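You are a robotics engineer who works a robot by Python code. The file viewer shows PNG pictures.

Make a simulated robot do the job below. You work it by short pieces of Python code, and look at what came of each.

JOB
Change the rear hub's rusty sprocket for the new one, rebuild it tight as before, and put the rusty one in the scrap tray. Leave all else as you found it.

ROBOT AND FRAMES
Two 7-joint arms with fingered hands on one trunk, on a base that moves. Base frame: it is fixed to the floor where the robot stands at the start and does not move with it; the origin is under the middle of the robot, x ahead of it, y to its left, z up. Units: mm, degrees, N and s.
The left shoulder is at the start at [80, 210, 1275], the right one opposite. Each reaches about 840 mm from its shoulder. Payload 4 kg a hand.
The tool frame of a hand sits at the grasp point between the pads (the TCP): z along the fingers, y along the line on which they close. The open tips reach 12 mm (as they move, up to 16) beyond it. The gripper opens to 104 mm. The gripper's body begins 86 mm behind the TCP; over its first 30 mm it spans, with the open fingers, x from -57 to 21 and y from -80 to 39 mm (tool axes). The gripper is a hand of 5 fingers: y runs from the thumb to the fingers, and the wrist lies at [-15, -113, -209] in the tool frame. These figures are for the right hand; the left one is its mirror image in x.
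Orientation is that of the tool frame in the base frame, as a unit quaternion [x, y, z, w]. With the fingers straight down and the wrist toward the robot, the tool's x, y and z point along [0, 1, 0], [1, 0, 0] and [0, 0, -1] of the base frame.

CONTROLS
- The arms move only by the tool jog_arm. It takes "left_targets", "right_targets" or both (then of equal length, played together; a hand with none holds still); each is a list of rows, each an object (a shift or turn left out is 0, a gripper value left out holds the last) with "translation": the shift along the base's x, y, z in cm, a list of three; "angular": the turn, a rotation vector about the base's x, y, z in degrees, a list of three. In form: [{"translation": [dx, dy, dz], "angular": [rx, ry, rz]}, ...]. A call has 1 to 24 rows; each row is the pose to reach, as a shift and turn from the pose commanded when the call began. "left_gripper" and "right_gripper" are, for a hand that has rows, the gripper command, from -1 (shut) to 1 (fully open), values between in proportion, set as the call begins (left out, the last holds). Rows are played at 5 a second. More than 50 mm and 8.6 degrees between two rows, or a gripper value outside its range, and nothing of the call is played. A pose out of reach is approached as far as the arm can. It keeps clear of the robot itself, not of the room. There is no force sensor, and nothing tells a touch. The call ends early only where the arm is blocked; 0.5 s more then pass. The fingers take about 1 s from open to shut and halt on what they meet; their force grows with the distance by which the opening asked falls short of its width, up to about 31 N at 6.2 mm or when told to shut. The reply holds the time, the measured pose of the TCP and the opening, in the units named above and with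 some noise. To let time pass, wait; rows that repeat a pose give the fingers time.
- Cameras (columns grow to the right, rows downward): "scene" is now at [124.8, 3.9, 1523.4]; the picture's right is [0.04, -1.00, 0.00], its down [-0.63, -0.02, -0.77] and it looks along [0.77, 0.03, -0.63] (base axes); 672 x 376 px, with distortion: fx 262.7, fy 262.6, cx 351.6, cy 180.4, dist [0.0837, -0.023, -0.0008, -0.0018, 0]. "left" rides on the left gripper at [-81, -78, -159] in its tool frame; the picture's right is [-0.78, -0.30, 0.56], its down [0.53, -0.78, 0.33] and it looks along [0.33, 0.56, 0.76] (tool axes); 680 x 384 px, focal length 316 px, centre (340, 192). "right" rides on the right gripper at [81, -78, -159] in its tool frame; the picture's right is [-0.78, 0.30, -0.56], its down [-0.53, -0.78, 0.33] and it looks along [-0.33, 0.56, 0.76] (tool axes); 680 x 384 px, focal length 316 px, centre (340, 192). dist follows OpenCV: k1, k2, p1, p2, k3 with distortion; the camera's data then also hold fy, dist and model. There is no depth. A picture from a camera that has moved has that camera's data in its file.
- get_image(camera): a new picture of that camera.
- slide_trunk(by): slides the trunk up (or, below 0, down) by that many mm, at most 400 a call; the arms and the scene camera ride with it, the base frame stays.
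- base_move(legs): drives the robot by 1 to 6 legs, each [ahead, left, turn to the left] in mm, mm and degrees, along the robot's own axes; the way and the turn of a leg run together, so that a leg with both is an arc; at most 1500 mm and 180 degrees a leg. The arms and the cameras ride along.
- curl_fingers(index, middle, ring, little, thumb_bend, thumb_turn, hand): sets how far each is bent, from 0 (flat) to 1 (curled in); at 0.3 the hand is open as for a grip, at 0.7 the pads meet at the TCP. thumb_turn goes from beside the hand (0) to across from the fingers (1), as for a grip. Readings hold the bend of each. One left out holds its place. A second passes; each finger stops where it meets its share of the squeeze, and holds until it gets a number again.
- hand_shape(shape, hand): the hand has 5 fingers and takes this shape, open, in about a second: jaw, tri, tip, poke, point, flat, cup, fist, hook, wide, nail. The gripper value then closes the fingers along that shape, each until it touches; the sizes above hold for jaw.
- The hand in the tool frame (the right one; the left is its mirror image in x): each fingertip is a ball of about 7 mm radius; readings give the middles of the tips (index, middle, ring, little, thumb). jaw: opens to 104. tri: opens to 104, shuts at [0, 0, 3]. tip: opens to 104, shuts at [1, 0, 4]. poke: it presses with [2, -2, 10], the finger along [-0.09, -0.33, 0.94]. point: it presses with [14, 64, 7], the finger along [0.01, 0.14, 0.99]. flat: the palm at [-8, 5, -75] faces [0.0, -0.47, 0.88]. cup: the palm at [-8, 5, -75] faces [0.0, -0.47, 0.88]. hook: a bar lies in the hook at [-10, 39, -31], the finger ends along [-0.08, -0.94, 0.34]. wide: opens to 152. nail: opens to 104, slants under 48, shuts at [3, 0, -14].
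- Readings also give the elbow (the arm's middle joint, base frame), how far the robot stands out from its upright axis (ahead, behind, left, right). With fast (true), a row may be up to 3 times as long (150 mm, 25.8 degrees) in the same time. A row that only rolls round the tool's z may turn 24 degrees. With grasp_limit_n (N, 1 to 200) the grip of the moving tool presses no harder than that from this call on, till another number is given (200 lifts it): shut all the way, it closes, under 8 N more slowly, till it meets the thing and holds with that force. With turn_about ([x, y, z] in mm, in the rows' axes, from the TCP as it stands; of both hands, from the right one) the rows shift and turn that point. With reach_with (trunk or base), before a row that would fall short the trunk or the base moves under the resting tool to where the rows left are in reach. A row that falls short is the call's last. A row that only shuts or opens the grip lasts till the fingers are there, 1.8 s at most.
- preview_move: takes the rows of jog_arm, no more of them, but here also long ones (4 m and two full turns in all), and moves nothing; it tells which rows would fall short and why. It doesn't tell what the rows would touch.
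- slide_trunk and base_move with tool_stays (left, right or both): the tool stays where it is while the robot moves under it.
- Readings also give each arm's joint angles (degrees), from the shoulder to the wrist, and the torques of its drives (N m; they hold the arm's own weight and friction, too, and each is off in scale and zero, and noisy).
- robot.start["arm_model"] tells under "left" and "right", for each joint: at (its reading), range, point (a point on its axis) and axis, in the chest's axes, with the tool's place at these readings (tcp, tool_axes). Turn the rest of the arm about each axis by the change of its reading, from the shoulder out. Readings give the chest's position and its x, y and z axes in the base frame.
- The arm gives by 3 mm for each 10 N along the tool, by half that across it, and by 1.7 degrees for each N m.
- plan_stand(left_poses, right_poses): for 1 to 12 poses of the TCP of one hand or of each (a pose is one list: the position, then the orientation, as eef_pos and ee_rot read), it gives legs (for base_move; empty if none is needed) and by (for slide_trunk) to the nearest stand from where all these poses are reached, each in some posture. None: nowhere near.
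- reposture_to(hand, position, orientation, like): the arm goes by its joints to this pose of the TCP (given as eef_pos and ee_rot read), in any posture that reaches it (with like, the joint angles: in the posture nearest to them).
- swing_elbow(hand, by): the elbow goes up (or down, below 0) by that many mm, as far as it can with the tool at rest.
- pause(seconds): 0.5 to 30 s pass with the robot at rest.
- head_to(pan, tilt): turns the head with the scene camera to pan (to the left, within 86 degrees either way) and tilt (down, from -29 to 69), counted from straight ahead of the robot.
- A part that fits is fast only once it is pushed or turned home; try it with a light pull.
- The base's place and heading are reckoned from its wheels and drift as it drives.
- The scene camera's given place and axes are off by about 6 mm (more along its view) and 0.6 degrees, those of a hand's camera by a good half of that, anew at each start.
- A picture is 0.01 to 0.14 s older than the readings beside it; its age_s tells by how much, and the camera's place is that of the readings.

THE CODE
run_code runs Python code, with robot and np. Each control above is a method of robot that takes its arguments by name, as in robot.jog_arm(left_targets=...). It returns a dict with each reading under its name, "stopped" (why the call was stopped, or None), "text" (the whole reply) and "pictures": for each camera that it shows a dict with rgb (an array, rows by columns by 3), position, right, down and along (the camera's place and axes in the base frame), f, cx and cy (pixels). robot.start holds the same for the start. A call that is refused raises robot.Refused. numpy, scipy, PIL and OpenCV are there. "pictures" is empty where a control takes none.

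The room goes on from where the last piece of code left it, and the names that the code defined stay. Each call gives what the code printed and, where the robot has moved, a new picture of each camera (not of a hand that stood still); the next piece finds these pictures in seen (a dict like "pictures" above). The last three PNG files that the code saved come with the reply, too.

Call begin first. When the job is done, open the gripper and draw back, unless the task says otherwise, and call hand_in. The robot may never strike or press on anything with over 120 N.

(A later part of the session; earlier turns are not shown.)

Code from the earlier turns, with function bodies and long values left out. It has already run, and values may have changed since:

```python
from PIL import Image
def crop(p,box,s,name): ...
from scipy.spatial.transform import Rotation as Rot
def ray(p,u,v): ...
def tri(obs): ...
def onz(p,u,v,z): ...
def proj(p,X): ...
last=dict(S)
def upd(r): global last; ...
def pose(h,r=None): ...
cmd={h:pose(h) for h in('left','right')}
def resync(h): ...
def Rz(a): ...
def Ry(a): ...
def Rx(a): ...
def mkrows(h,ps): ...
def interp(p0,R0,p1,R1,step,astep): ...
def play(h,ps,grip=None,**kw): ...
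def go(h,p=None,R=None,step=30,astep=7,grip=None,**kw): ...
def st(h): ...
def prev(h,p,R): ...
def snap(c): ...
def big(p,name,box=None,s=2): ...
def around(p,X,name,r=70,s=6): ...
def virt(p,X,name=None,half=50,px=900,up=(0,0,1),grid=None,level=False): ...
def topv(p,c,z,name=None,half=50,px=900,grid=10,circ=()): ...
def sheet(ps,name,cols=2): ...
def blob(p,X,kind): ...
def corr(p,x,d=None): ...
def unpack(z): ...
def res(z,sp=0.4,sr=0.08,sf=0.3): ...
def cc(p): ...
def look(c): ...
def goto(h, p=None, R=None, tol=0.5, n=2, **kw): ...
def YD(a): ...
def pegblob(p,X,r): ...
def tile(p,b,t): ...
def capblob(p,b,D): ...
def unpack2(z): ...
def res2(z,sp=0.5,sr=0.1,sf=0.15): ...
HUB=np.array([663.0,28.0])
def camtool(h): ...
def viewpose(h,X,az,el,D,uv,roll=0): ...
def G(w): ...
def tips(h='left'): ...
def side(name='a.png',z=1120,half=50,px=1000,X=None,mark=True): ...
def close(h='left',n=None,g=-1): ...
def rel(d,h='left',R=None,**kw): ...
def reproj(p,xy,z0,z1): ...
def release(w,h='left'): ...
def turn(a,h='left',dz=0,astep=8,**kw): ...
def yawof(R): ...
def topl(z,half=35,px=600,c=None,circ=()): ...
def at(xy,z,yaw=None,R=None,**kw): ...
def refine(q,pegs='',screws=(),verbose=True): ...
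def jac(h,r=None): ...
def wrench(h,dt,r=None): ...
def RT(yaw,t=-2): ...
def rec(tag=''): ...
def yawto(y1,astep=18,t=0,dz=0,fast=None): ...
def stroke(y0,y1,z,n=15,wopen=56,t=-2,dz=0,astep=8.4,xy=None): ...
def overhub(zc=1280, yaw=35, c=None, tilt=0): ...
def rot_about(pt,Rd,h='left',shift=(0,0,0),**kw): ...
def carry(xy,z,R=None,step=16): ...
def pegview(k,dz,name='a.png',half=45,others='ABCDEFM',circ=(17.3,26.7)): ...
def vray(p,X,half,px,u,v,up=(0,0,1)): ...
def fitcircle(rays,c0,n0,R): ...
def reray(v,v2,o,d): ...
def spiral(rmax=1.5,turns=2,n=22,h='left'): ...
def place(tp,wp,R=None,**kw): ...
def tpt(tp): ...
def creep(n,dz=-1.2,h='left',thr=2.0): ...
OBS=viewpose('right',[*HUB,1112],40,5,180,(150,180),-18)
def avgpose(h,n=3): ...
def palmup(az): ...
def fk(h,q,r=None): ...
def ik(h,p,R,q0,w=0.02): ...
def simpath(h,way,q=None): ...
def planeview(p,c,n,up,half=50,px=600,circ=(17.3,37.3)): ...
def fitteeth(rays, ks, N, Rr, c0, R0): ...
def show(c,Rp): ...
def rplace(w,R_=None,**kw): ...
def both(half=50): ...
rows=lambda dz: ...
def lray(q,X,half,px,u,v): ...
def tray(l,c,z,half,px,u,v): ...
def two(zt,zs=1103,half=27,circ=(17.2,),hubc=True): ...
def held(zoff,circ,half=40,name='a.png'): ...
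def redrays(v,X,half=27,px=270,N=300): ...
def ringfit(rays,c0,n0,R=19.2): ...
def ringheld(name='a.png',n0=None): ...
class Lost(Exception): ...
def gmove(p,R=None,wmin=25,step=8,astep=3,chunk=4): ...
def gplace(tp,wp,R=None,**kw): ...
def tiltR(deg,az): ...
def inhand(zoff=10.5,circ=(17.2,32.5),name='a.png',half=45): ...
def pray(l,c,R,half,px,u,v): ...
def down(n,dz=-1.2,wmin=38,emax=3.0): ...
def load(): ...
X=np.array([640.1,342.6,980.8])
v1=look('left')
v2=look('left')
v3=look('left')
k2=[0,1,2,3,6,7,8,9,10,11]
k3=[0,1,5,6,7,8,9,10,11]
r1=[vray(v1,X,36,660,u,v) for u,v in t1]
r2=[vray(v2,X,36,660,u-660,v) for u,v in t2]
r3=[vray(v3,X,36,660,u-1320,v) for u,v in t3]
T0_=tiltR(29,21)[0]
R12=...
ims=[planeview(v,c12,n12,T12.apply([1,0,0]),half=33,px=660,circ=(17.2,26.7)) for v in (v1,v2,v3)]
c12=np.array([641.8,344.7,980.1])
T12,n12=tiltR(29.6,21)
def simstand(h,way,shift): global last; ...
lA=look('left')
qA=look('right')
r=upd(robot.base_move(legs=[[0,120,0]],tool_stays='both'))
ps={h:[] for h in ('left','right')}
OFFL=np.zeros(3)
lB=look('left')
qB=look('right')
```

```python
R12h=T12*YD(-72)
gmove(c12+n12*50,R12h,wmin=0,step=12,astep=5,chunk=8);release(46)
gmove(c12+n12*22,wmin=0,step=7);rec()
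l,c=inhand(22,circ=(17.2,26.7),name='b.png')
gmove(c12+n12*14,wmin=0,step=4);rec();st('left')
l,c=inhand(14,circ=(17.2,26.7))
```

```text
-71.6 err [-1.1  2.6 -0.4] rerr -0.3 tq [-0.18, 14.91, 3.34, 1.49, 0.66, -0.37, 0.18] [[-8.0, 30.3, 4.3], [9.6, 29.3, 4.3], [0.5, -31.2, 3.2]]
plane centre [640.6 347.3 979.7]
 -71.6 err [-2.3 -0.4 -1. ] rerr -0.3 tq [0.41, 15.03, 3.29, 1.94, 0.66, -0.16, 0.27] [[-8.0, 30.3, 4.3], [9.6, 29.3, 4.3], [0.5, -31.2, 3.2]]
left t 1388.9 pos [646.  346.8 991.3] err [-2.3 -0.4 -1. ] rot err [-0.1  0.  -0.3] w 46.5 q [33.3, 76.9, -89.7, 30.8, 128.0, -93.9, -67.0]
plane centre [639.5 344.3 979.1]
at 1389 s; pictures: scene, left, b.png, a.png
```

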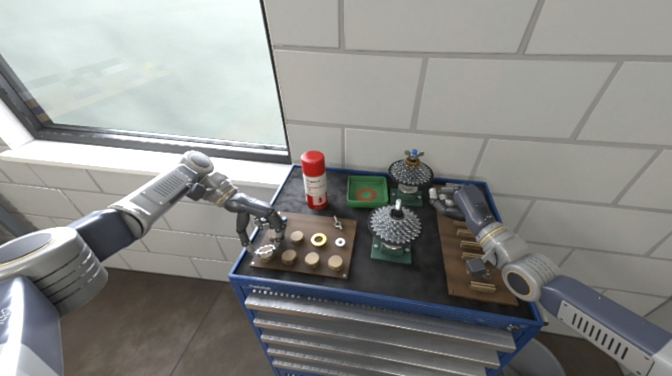

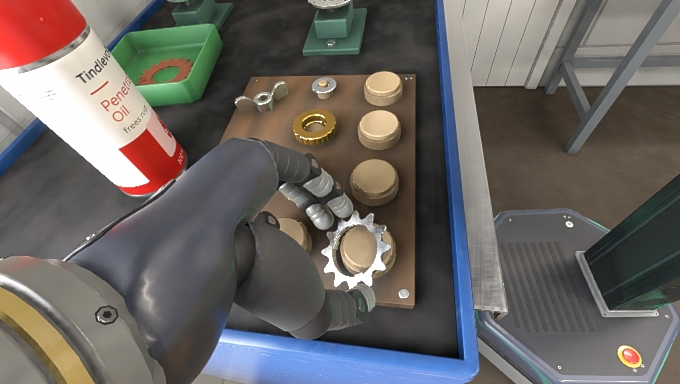

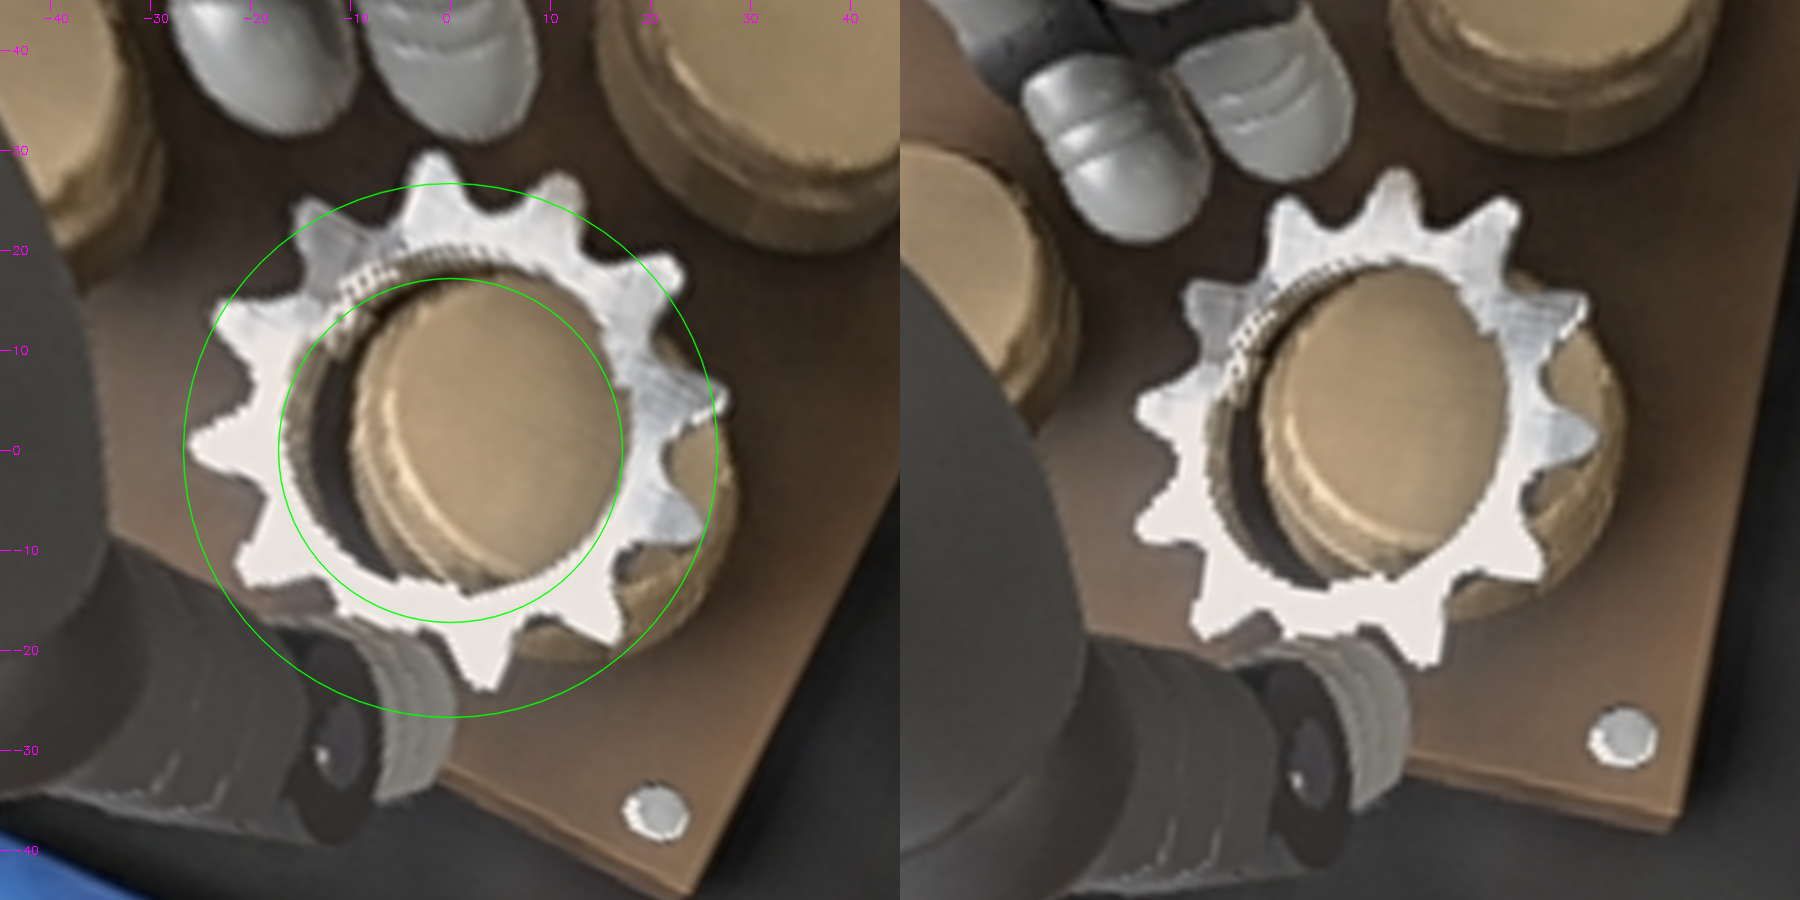

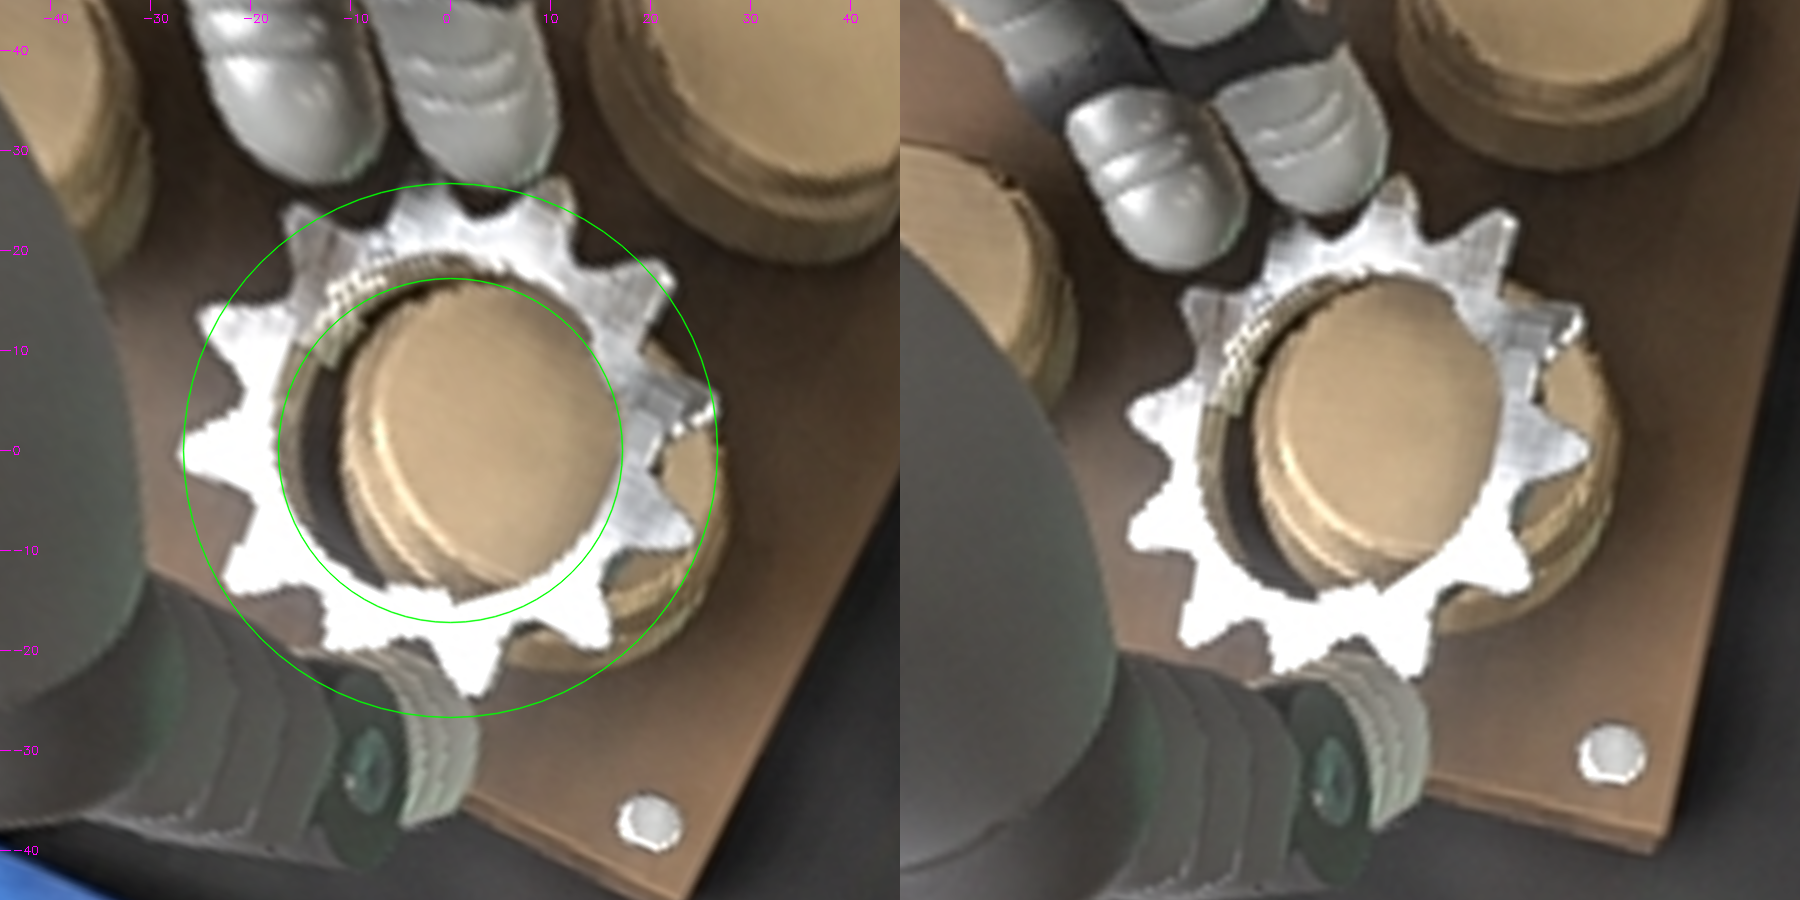

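```python
p,R=pose('left')
tp=[(420,168),(290,205),(198,315),(180,455),(228,588),(478,695),(604,645),(693,541),(718,406),(670,270),(558,177)];kk=[0,1,2,3,4,6,7,8,9,10,11]
for Rr in (26.4,26.7):
    c_,Rp=fitteeth([pray(l,c,R,45,900,u,v) for u,v in tp],kk,12,Rr,c,T12*Rz(-66))
    print(R.inv().apply(c_-p),R.inv().apply(Rp.apply([0,0,1])),c_)
l2,d=refine(l,'BDEF',())
```

```text
rms 0.36
[-1.55  0.41 10.31] [-0.01 -0.   -1.  ] [640.08 344.2  983.12]
rms 0.36
[-0.62  1.34 12.27] [-0.01 -0.   -1.  ] [640.23 343.2  980.98]
refine ['D', 'E', 'F'] [-0.08  0.04 -0.19  0.    0.   -0.03] rms 0.28
at 1389 s; pictures: none, as the robot has not moved
```

```python
Rc=cmd['left'][1]
rel(Rc.apply([-0.4,1.2,2.0]));rec();rel(Rc.apply([0,0,2.1]));rec()
inhand(8.8,circ=(17.2,26.7),name='b.png')
close('left',10);rec()
l,c=inhand(10.5,circ=(17.2,26.7))
```

```text
-71.6 err [-0.5  0.8 -1.2] rerr -0.3 tq [0.44, 14.85, 3.17, 1.88, 0.63, -0.2, 0.22] [[-8.0, 30.3, 4.3], [9.6, 29.3, 4.3], [0.5, -31.2, 3.2]]
 -71.6 err [-1.2  1.5  0.8] rerr -0.2 tq [0.92, 14.56, 3.2, 2.02, 0.47, -0.21, 0.3] [[-8.0, 30.3, 4.3], [9.6, 29.3, 4.3], [0.5, -31.2, 3.2]]
plane centre [641.1 345.1 982.1]
closed w 37.7 tips [[-8.8, 25.5, 3.8], [8.9, 27.4, 4.8]] [0.2, -23.1, 1.7]
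 -71.6 err [0.4 1.9 2.4] rerr -0.3 tq [0.42, 13.63, 2.54, 2.16, 0.23, -0.44, 0.22] [[-8.8, 25.5, 3.8], [8.9, 27.4, 4.8], [0.2, -23.1, 1.7]]
plane centre [642.  345.3 982.2]
at 1392 s; pictures: scene, left, b.png, a.png
```

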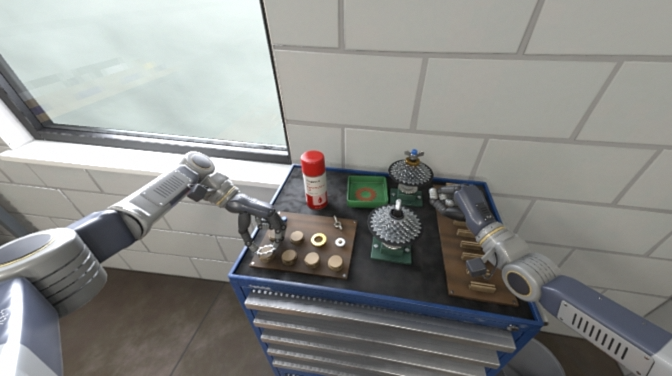

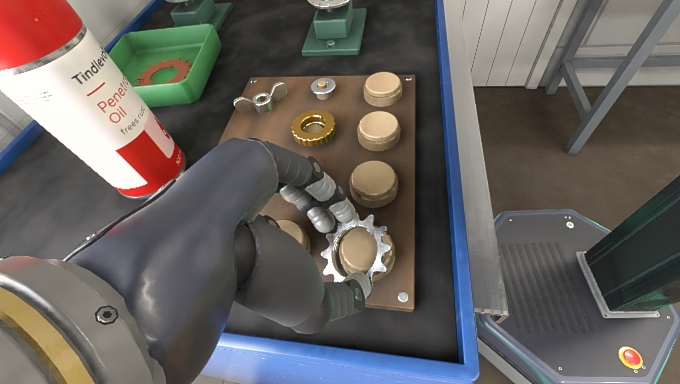

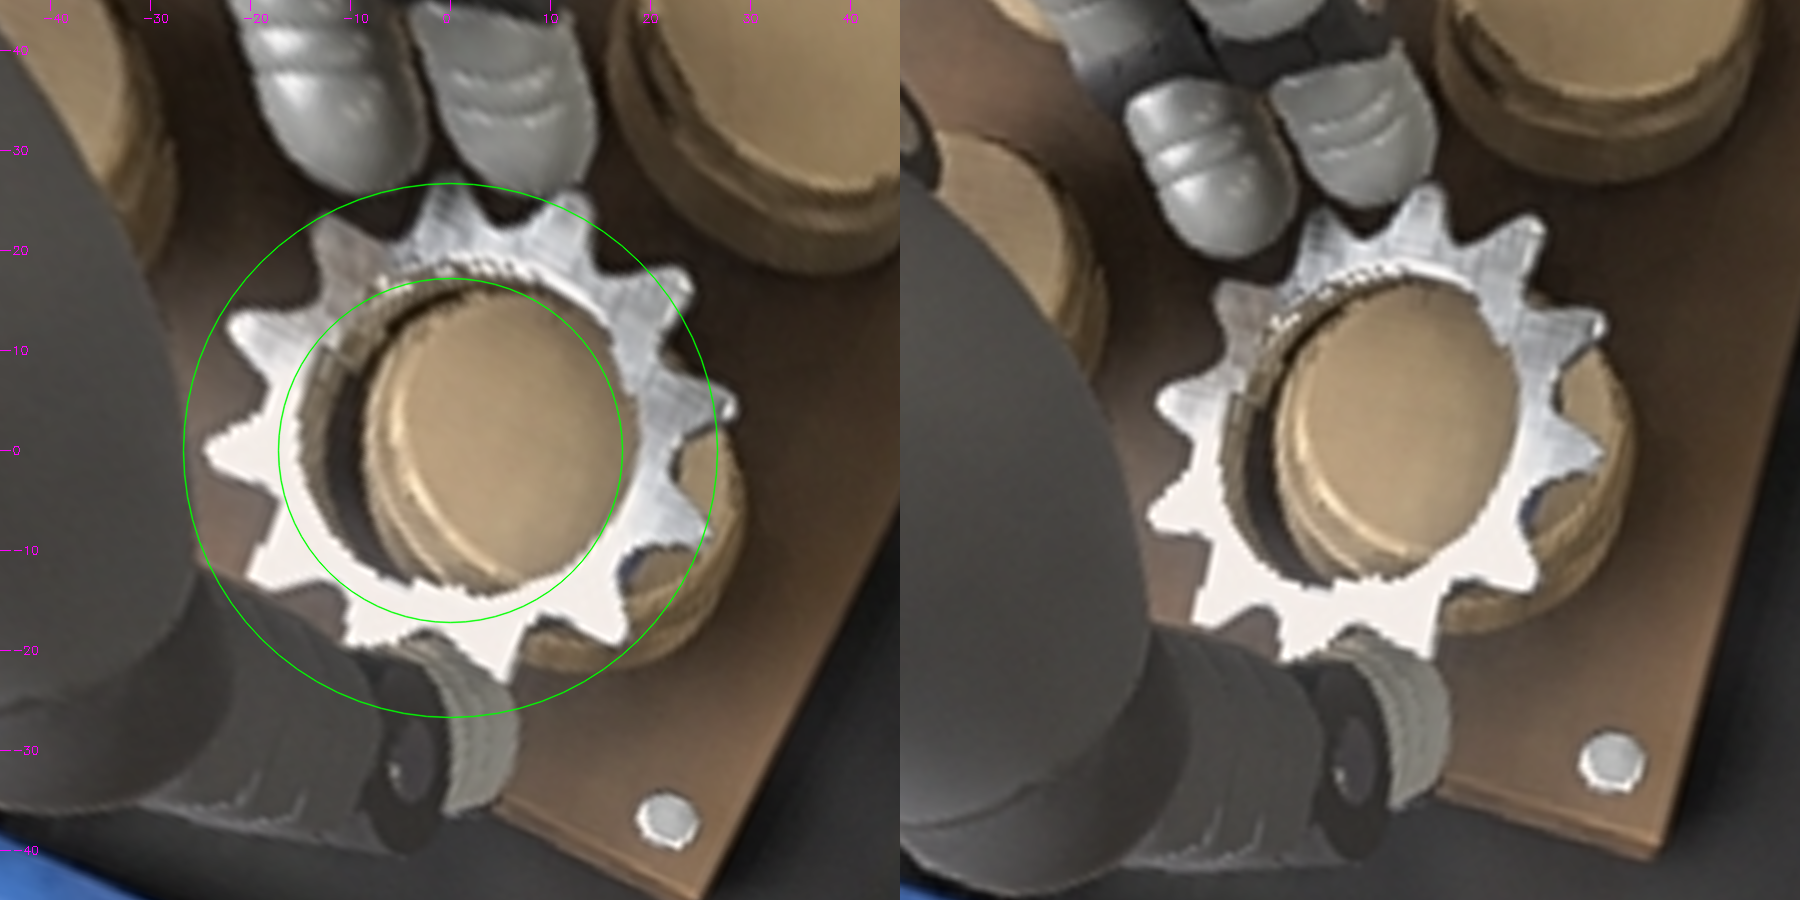

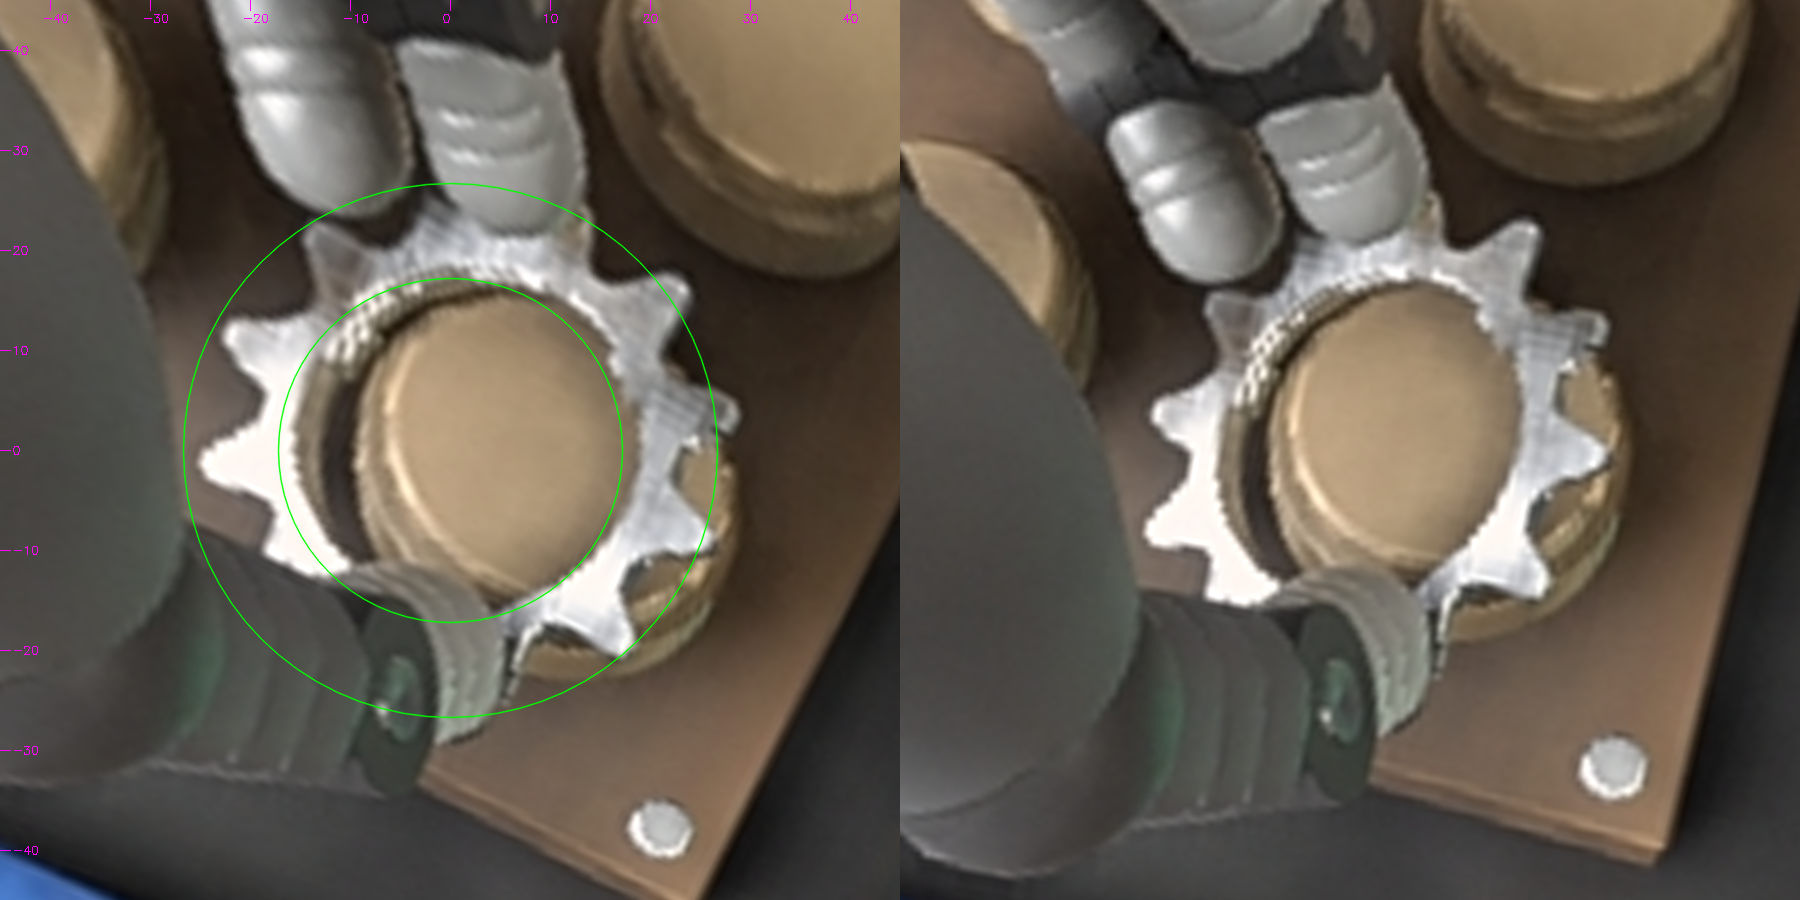

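```python
gmove(cmd['left'][0]-OFFL+n12*4.5,wmin=28,step=1.5,chunk=1);rec()
l,c=inhand(11,circ=(17.2,26.7),name='b.png')
gmove(cmd['left'][0]-OFFL+n12*3+[0,0,3],wmin=28,step=2,chunk=1);rec()
l,c=inhand(11,circ=(17.2,26.7))
```

```text
-71.6 err [-2.5  1.3  1.2] rerr -0.1 tq [0.19, 15.69, 3.34, 1.85, 0.78, -0.3, 0.28] [[-7.2, 24.8, 4.1], [8.5, 26.9, 3.9], [0.2, -23.1, 1.7]]
plane centre [640.9 345.4 984.4]
 -71.6 err [-1.   1.4  0.7] rerr -0.1 tq [0.1, 15.87, 3.3, 1.57, 0.76, -0.29, 0.23] [[-7.2, 24.8, 4.1], [8.5, 26.9, 3.9], [0.2, -23.1, 1.7]]
plane centre [643.8 346.  989.6]
at 1395 s; pictures: scene, left, b.png, a.png
```

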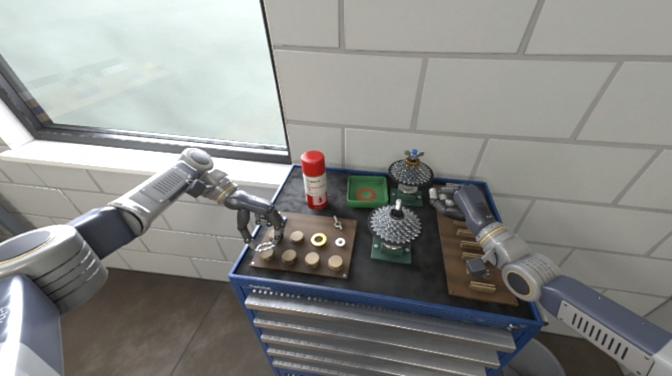

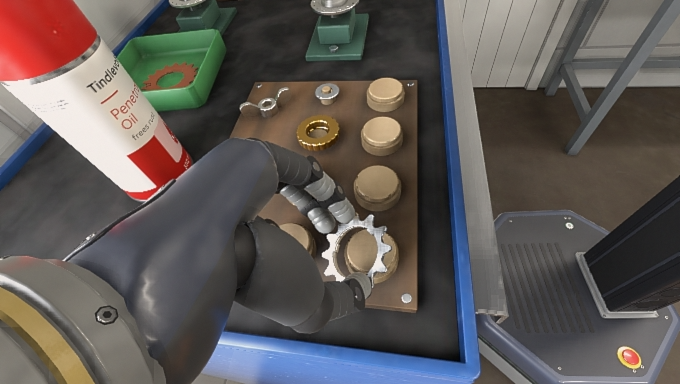

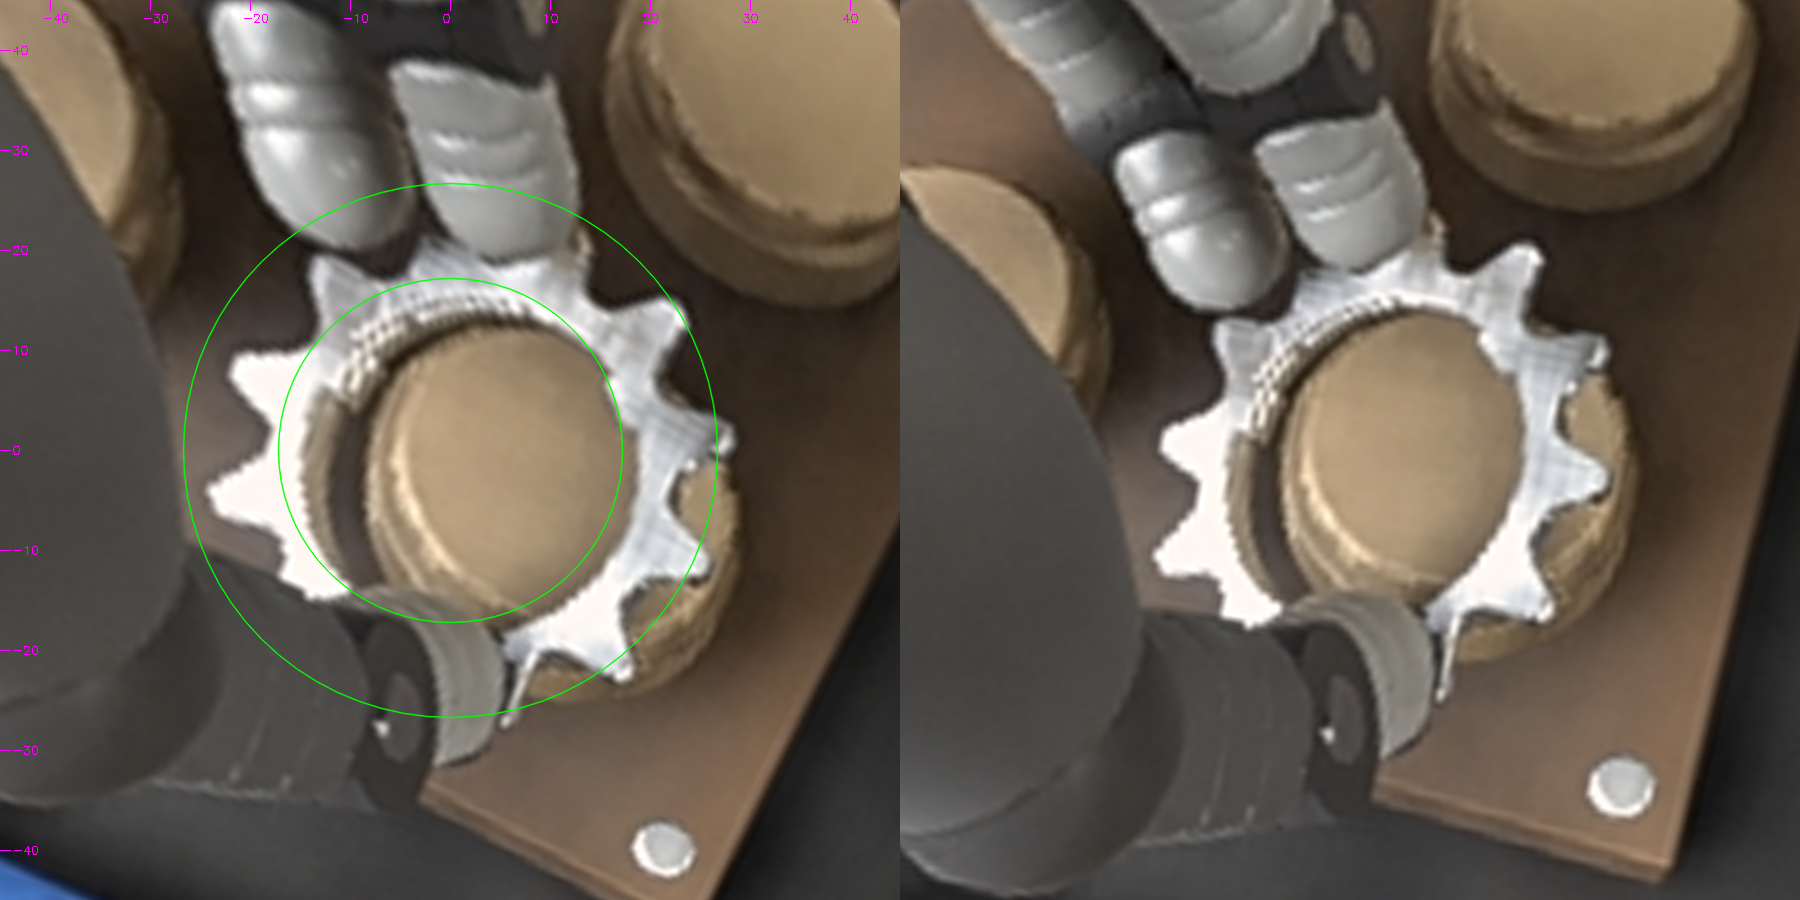

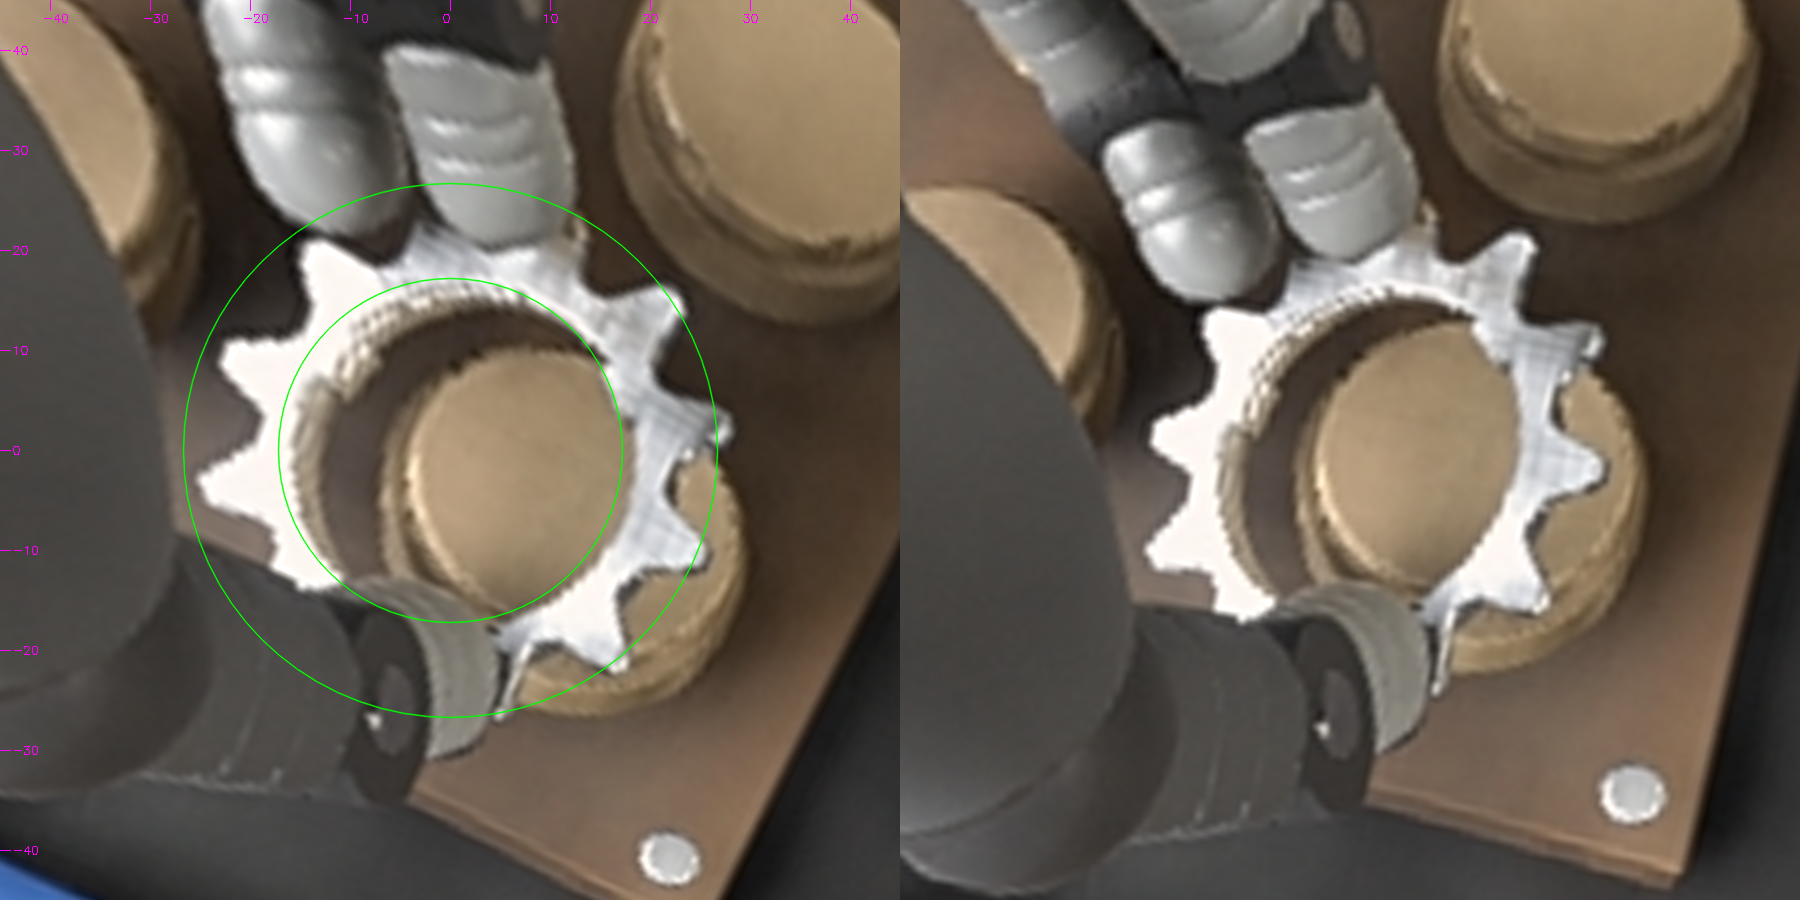

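```python
CP=np.array([-1.3,-0.3,11.2])
ims=[look('left')['rgb'][190:330,290:420]]
gplace(CP,[650,330,1003],wmin=30,step=4)
gplace(CP,[655,305,996],YD(-60),wmin=30,step=4,astep=3.5);gplace(CP,[655,305,993],YD(-25.5),wmin=30,astep=5);rec()
ims.append(look('left')['rgb'][190:330,290:420])
for d in ([0,8,0],[0,-8,0],[8,0,0],[-8,0,0],[0,0,8],[0,0,-8])*2:
    gmove(cmd['left'][0]-OFFL+d,wmin=30)
upd(robot.pause(seconds=6));rec();ims.append(look('left')['rgb'][190:330,290:420])
Image.fromarray(np.hstack(ims)).resize((1950,700),Image.BICUBIC).save('b.png')
l,c=inhand(11,circ=(17.2,26.7))
```

```text
-25.5 err [-0.8  0.8  0.6] rerr -0.2 tq [0.42, 11.02, 5.37, 1.1, -0.52, 0.83, 0.3] [[-7.2, 24.8, 4.1], [8.5, 26.9, 3.9], [0.2, -23.1, 1.7]]
 -25.5 err [-2.4  2.  -1.5] rerr -0.2 tq [0.22, 11.27, 5.47, 0.54, -0.42, 0.78, 0.27] [[-7.2, 24.8, 4.1], [8.5, 26.9, 3.9], [0.2, -23.1, 1.7]]
plane centre [653.4 308.  991.7]
at 1416 s; pictures: scene, left, b.png, a.png
```

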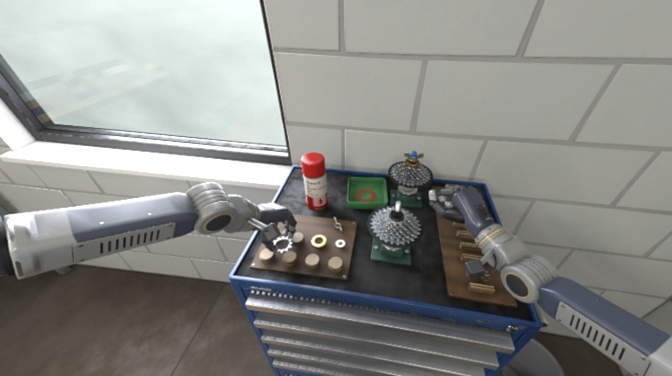

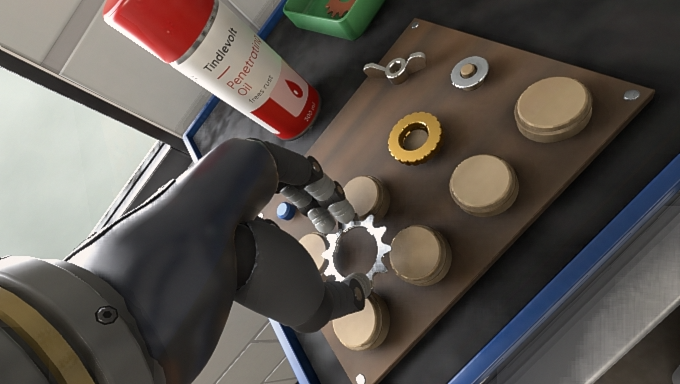

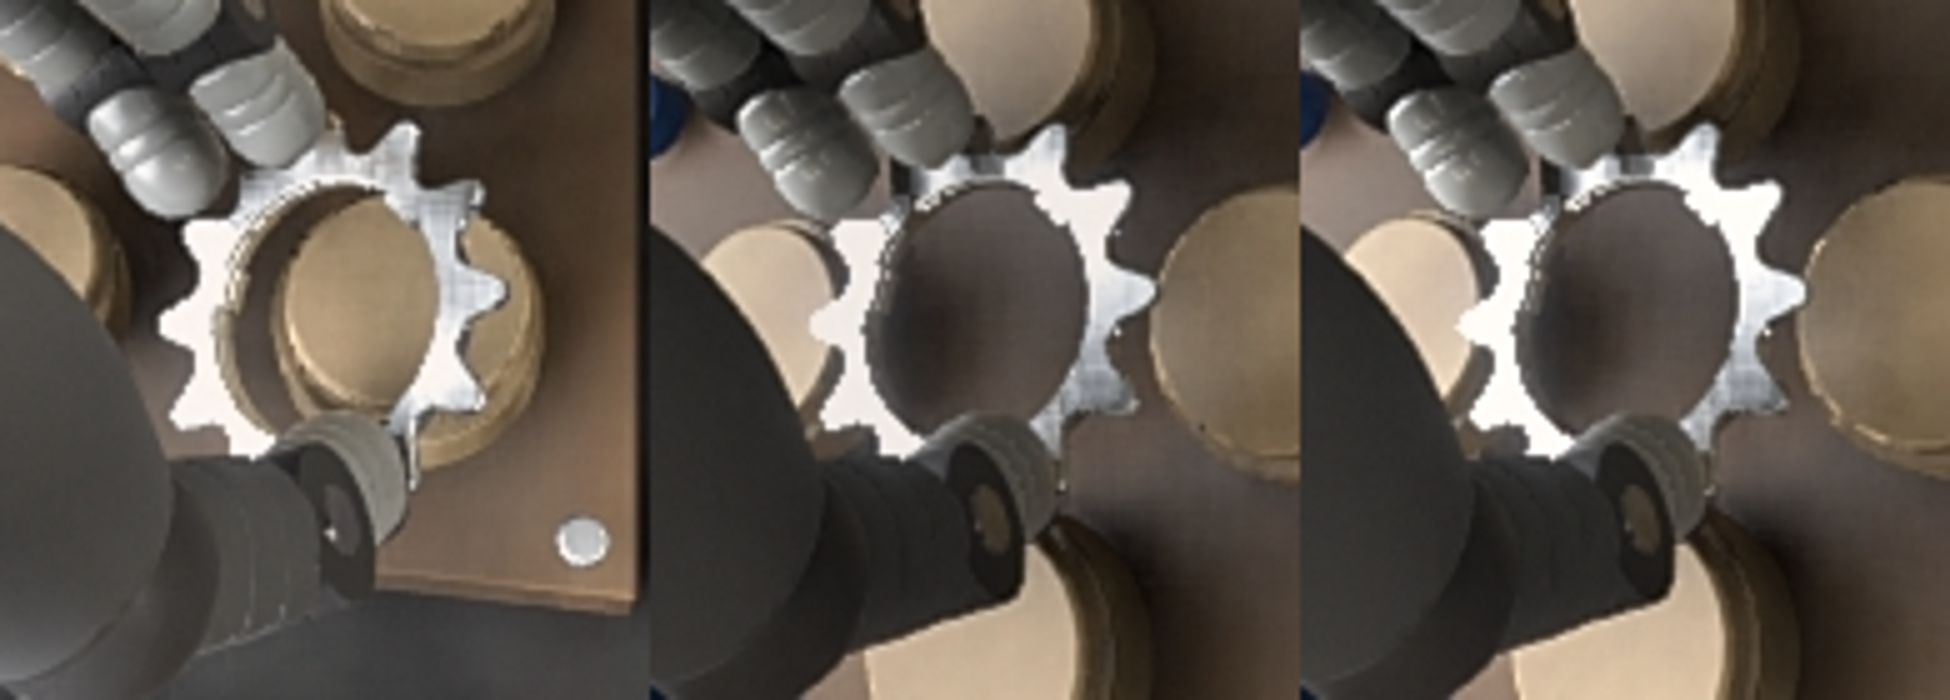

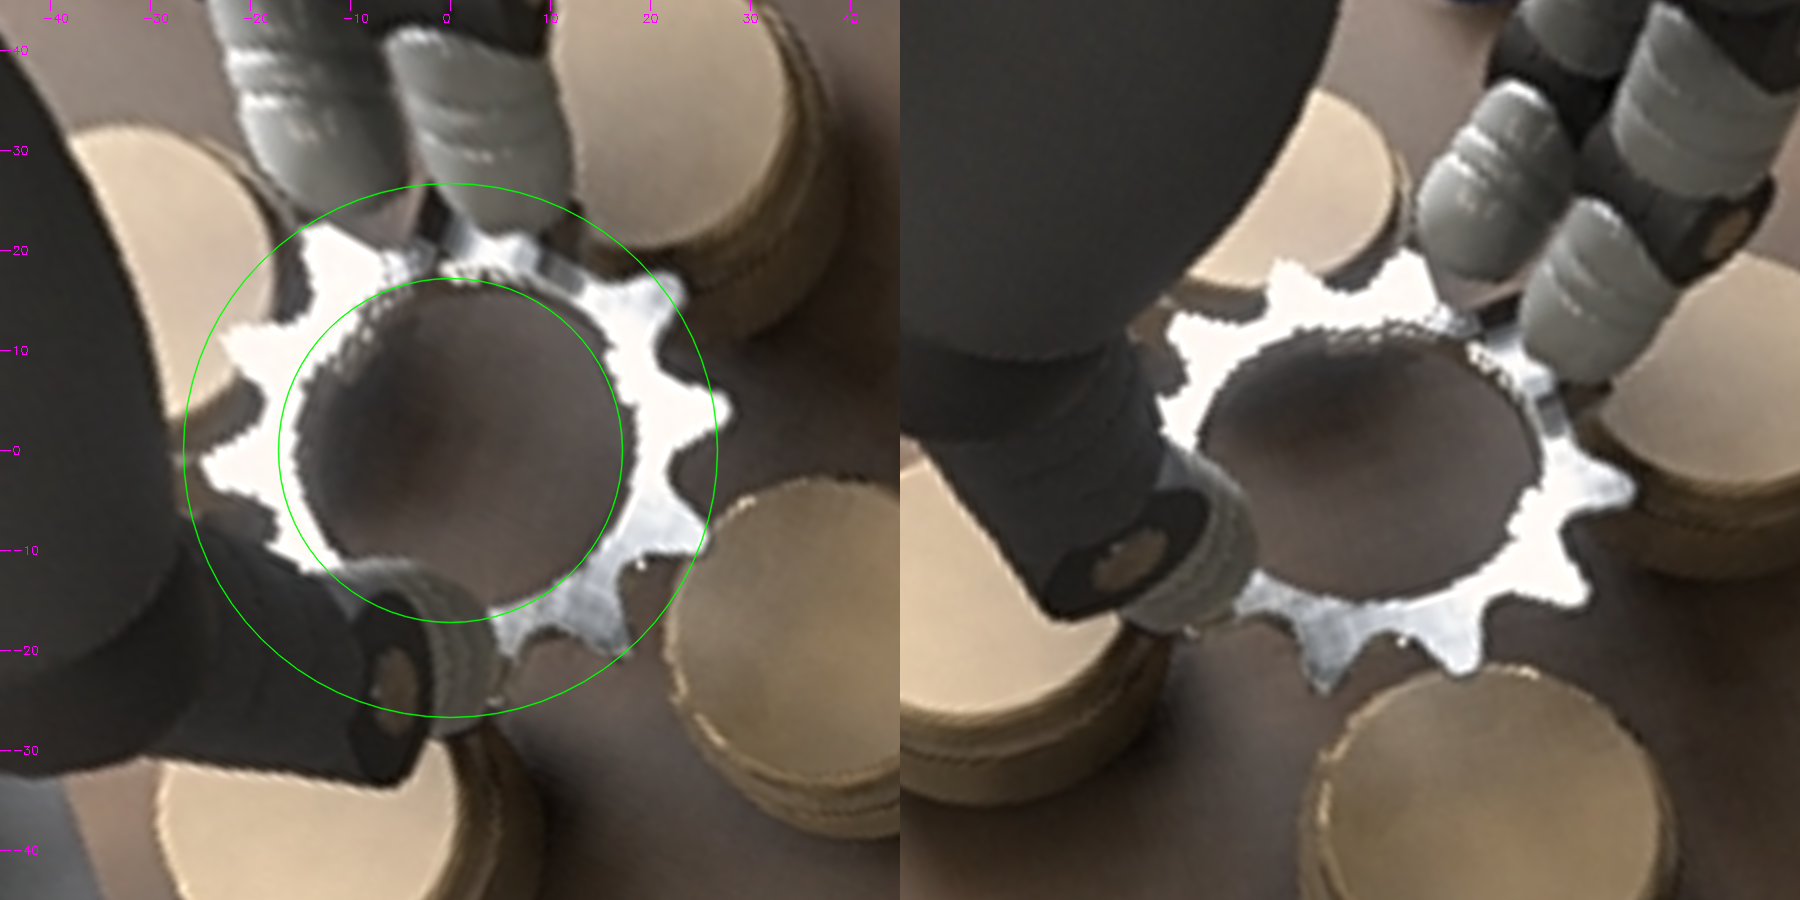

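```python
gplace(CP,[660,250,1050],wmin=32,step=9,chunk=6)
gplace(CP,[660,160,1155],wmin=32,step=10,chunk=6)
gplace(CP,[*HUB,1155],wmin=32,step=10,chunk=6);rec()
gplace(CP,[*HUB,1125],wmin=32,step=6);gplace(CP,[*HUB,1108.5],wmin=32,step=4);rec()
l,q=two(tpt(CP)[2],circ=(17.2,));print(tpt(CP))
```

```text
-25.5 err [-1.1  1.8 -1.1] rerr -0.2 tq [0.7, 12.97, 5.13, -0.64, -0.82, 0.7, 0.3] [[-7.2, 24.8, 4.1], [8.5, 26.9, 3.9], [0.2, -23.1, 1.7]]
 -25.5 err [ 0.4  0.4 -0.2] rerr -0.2 tq [-0.07, 12.89, 5.2, -0.7, -0.89, 0.63, 0.31] [[-7.2, 24.8, 4.1], [8.5, 26.9, 3.9], [0.2, -23.1, 1.7]]
[ 663.3   28.4 1108.3]
at 1432 s; pictures: scene, left, a.png
```

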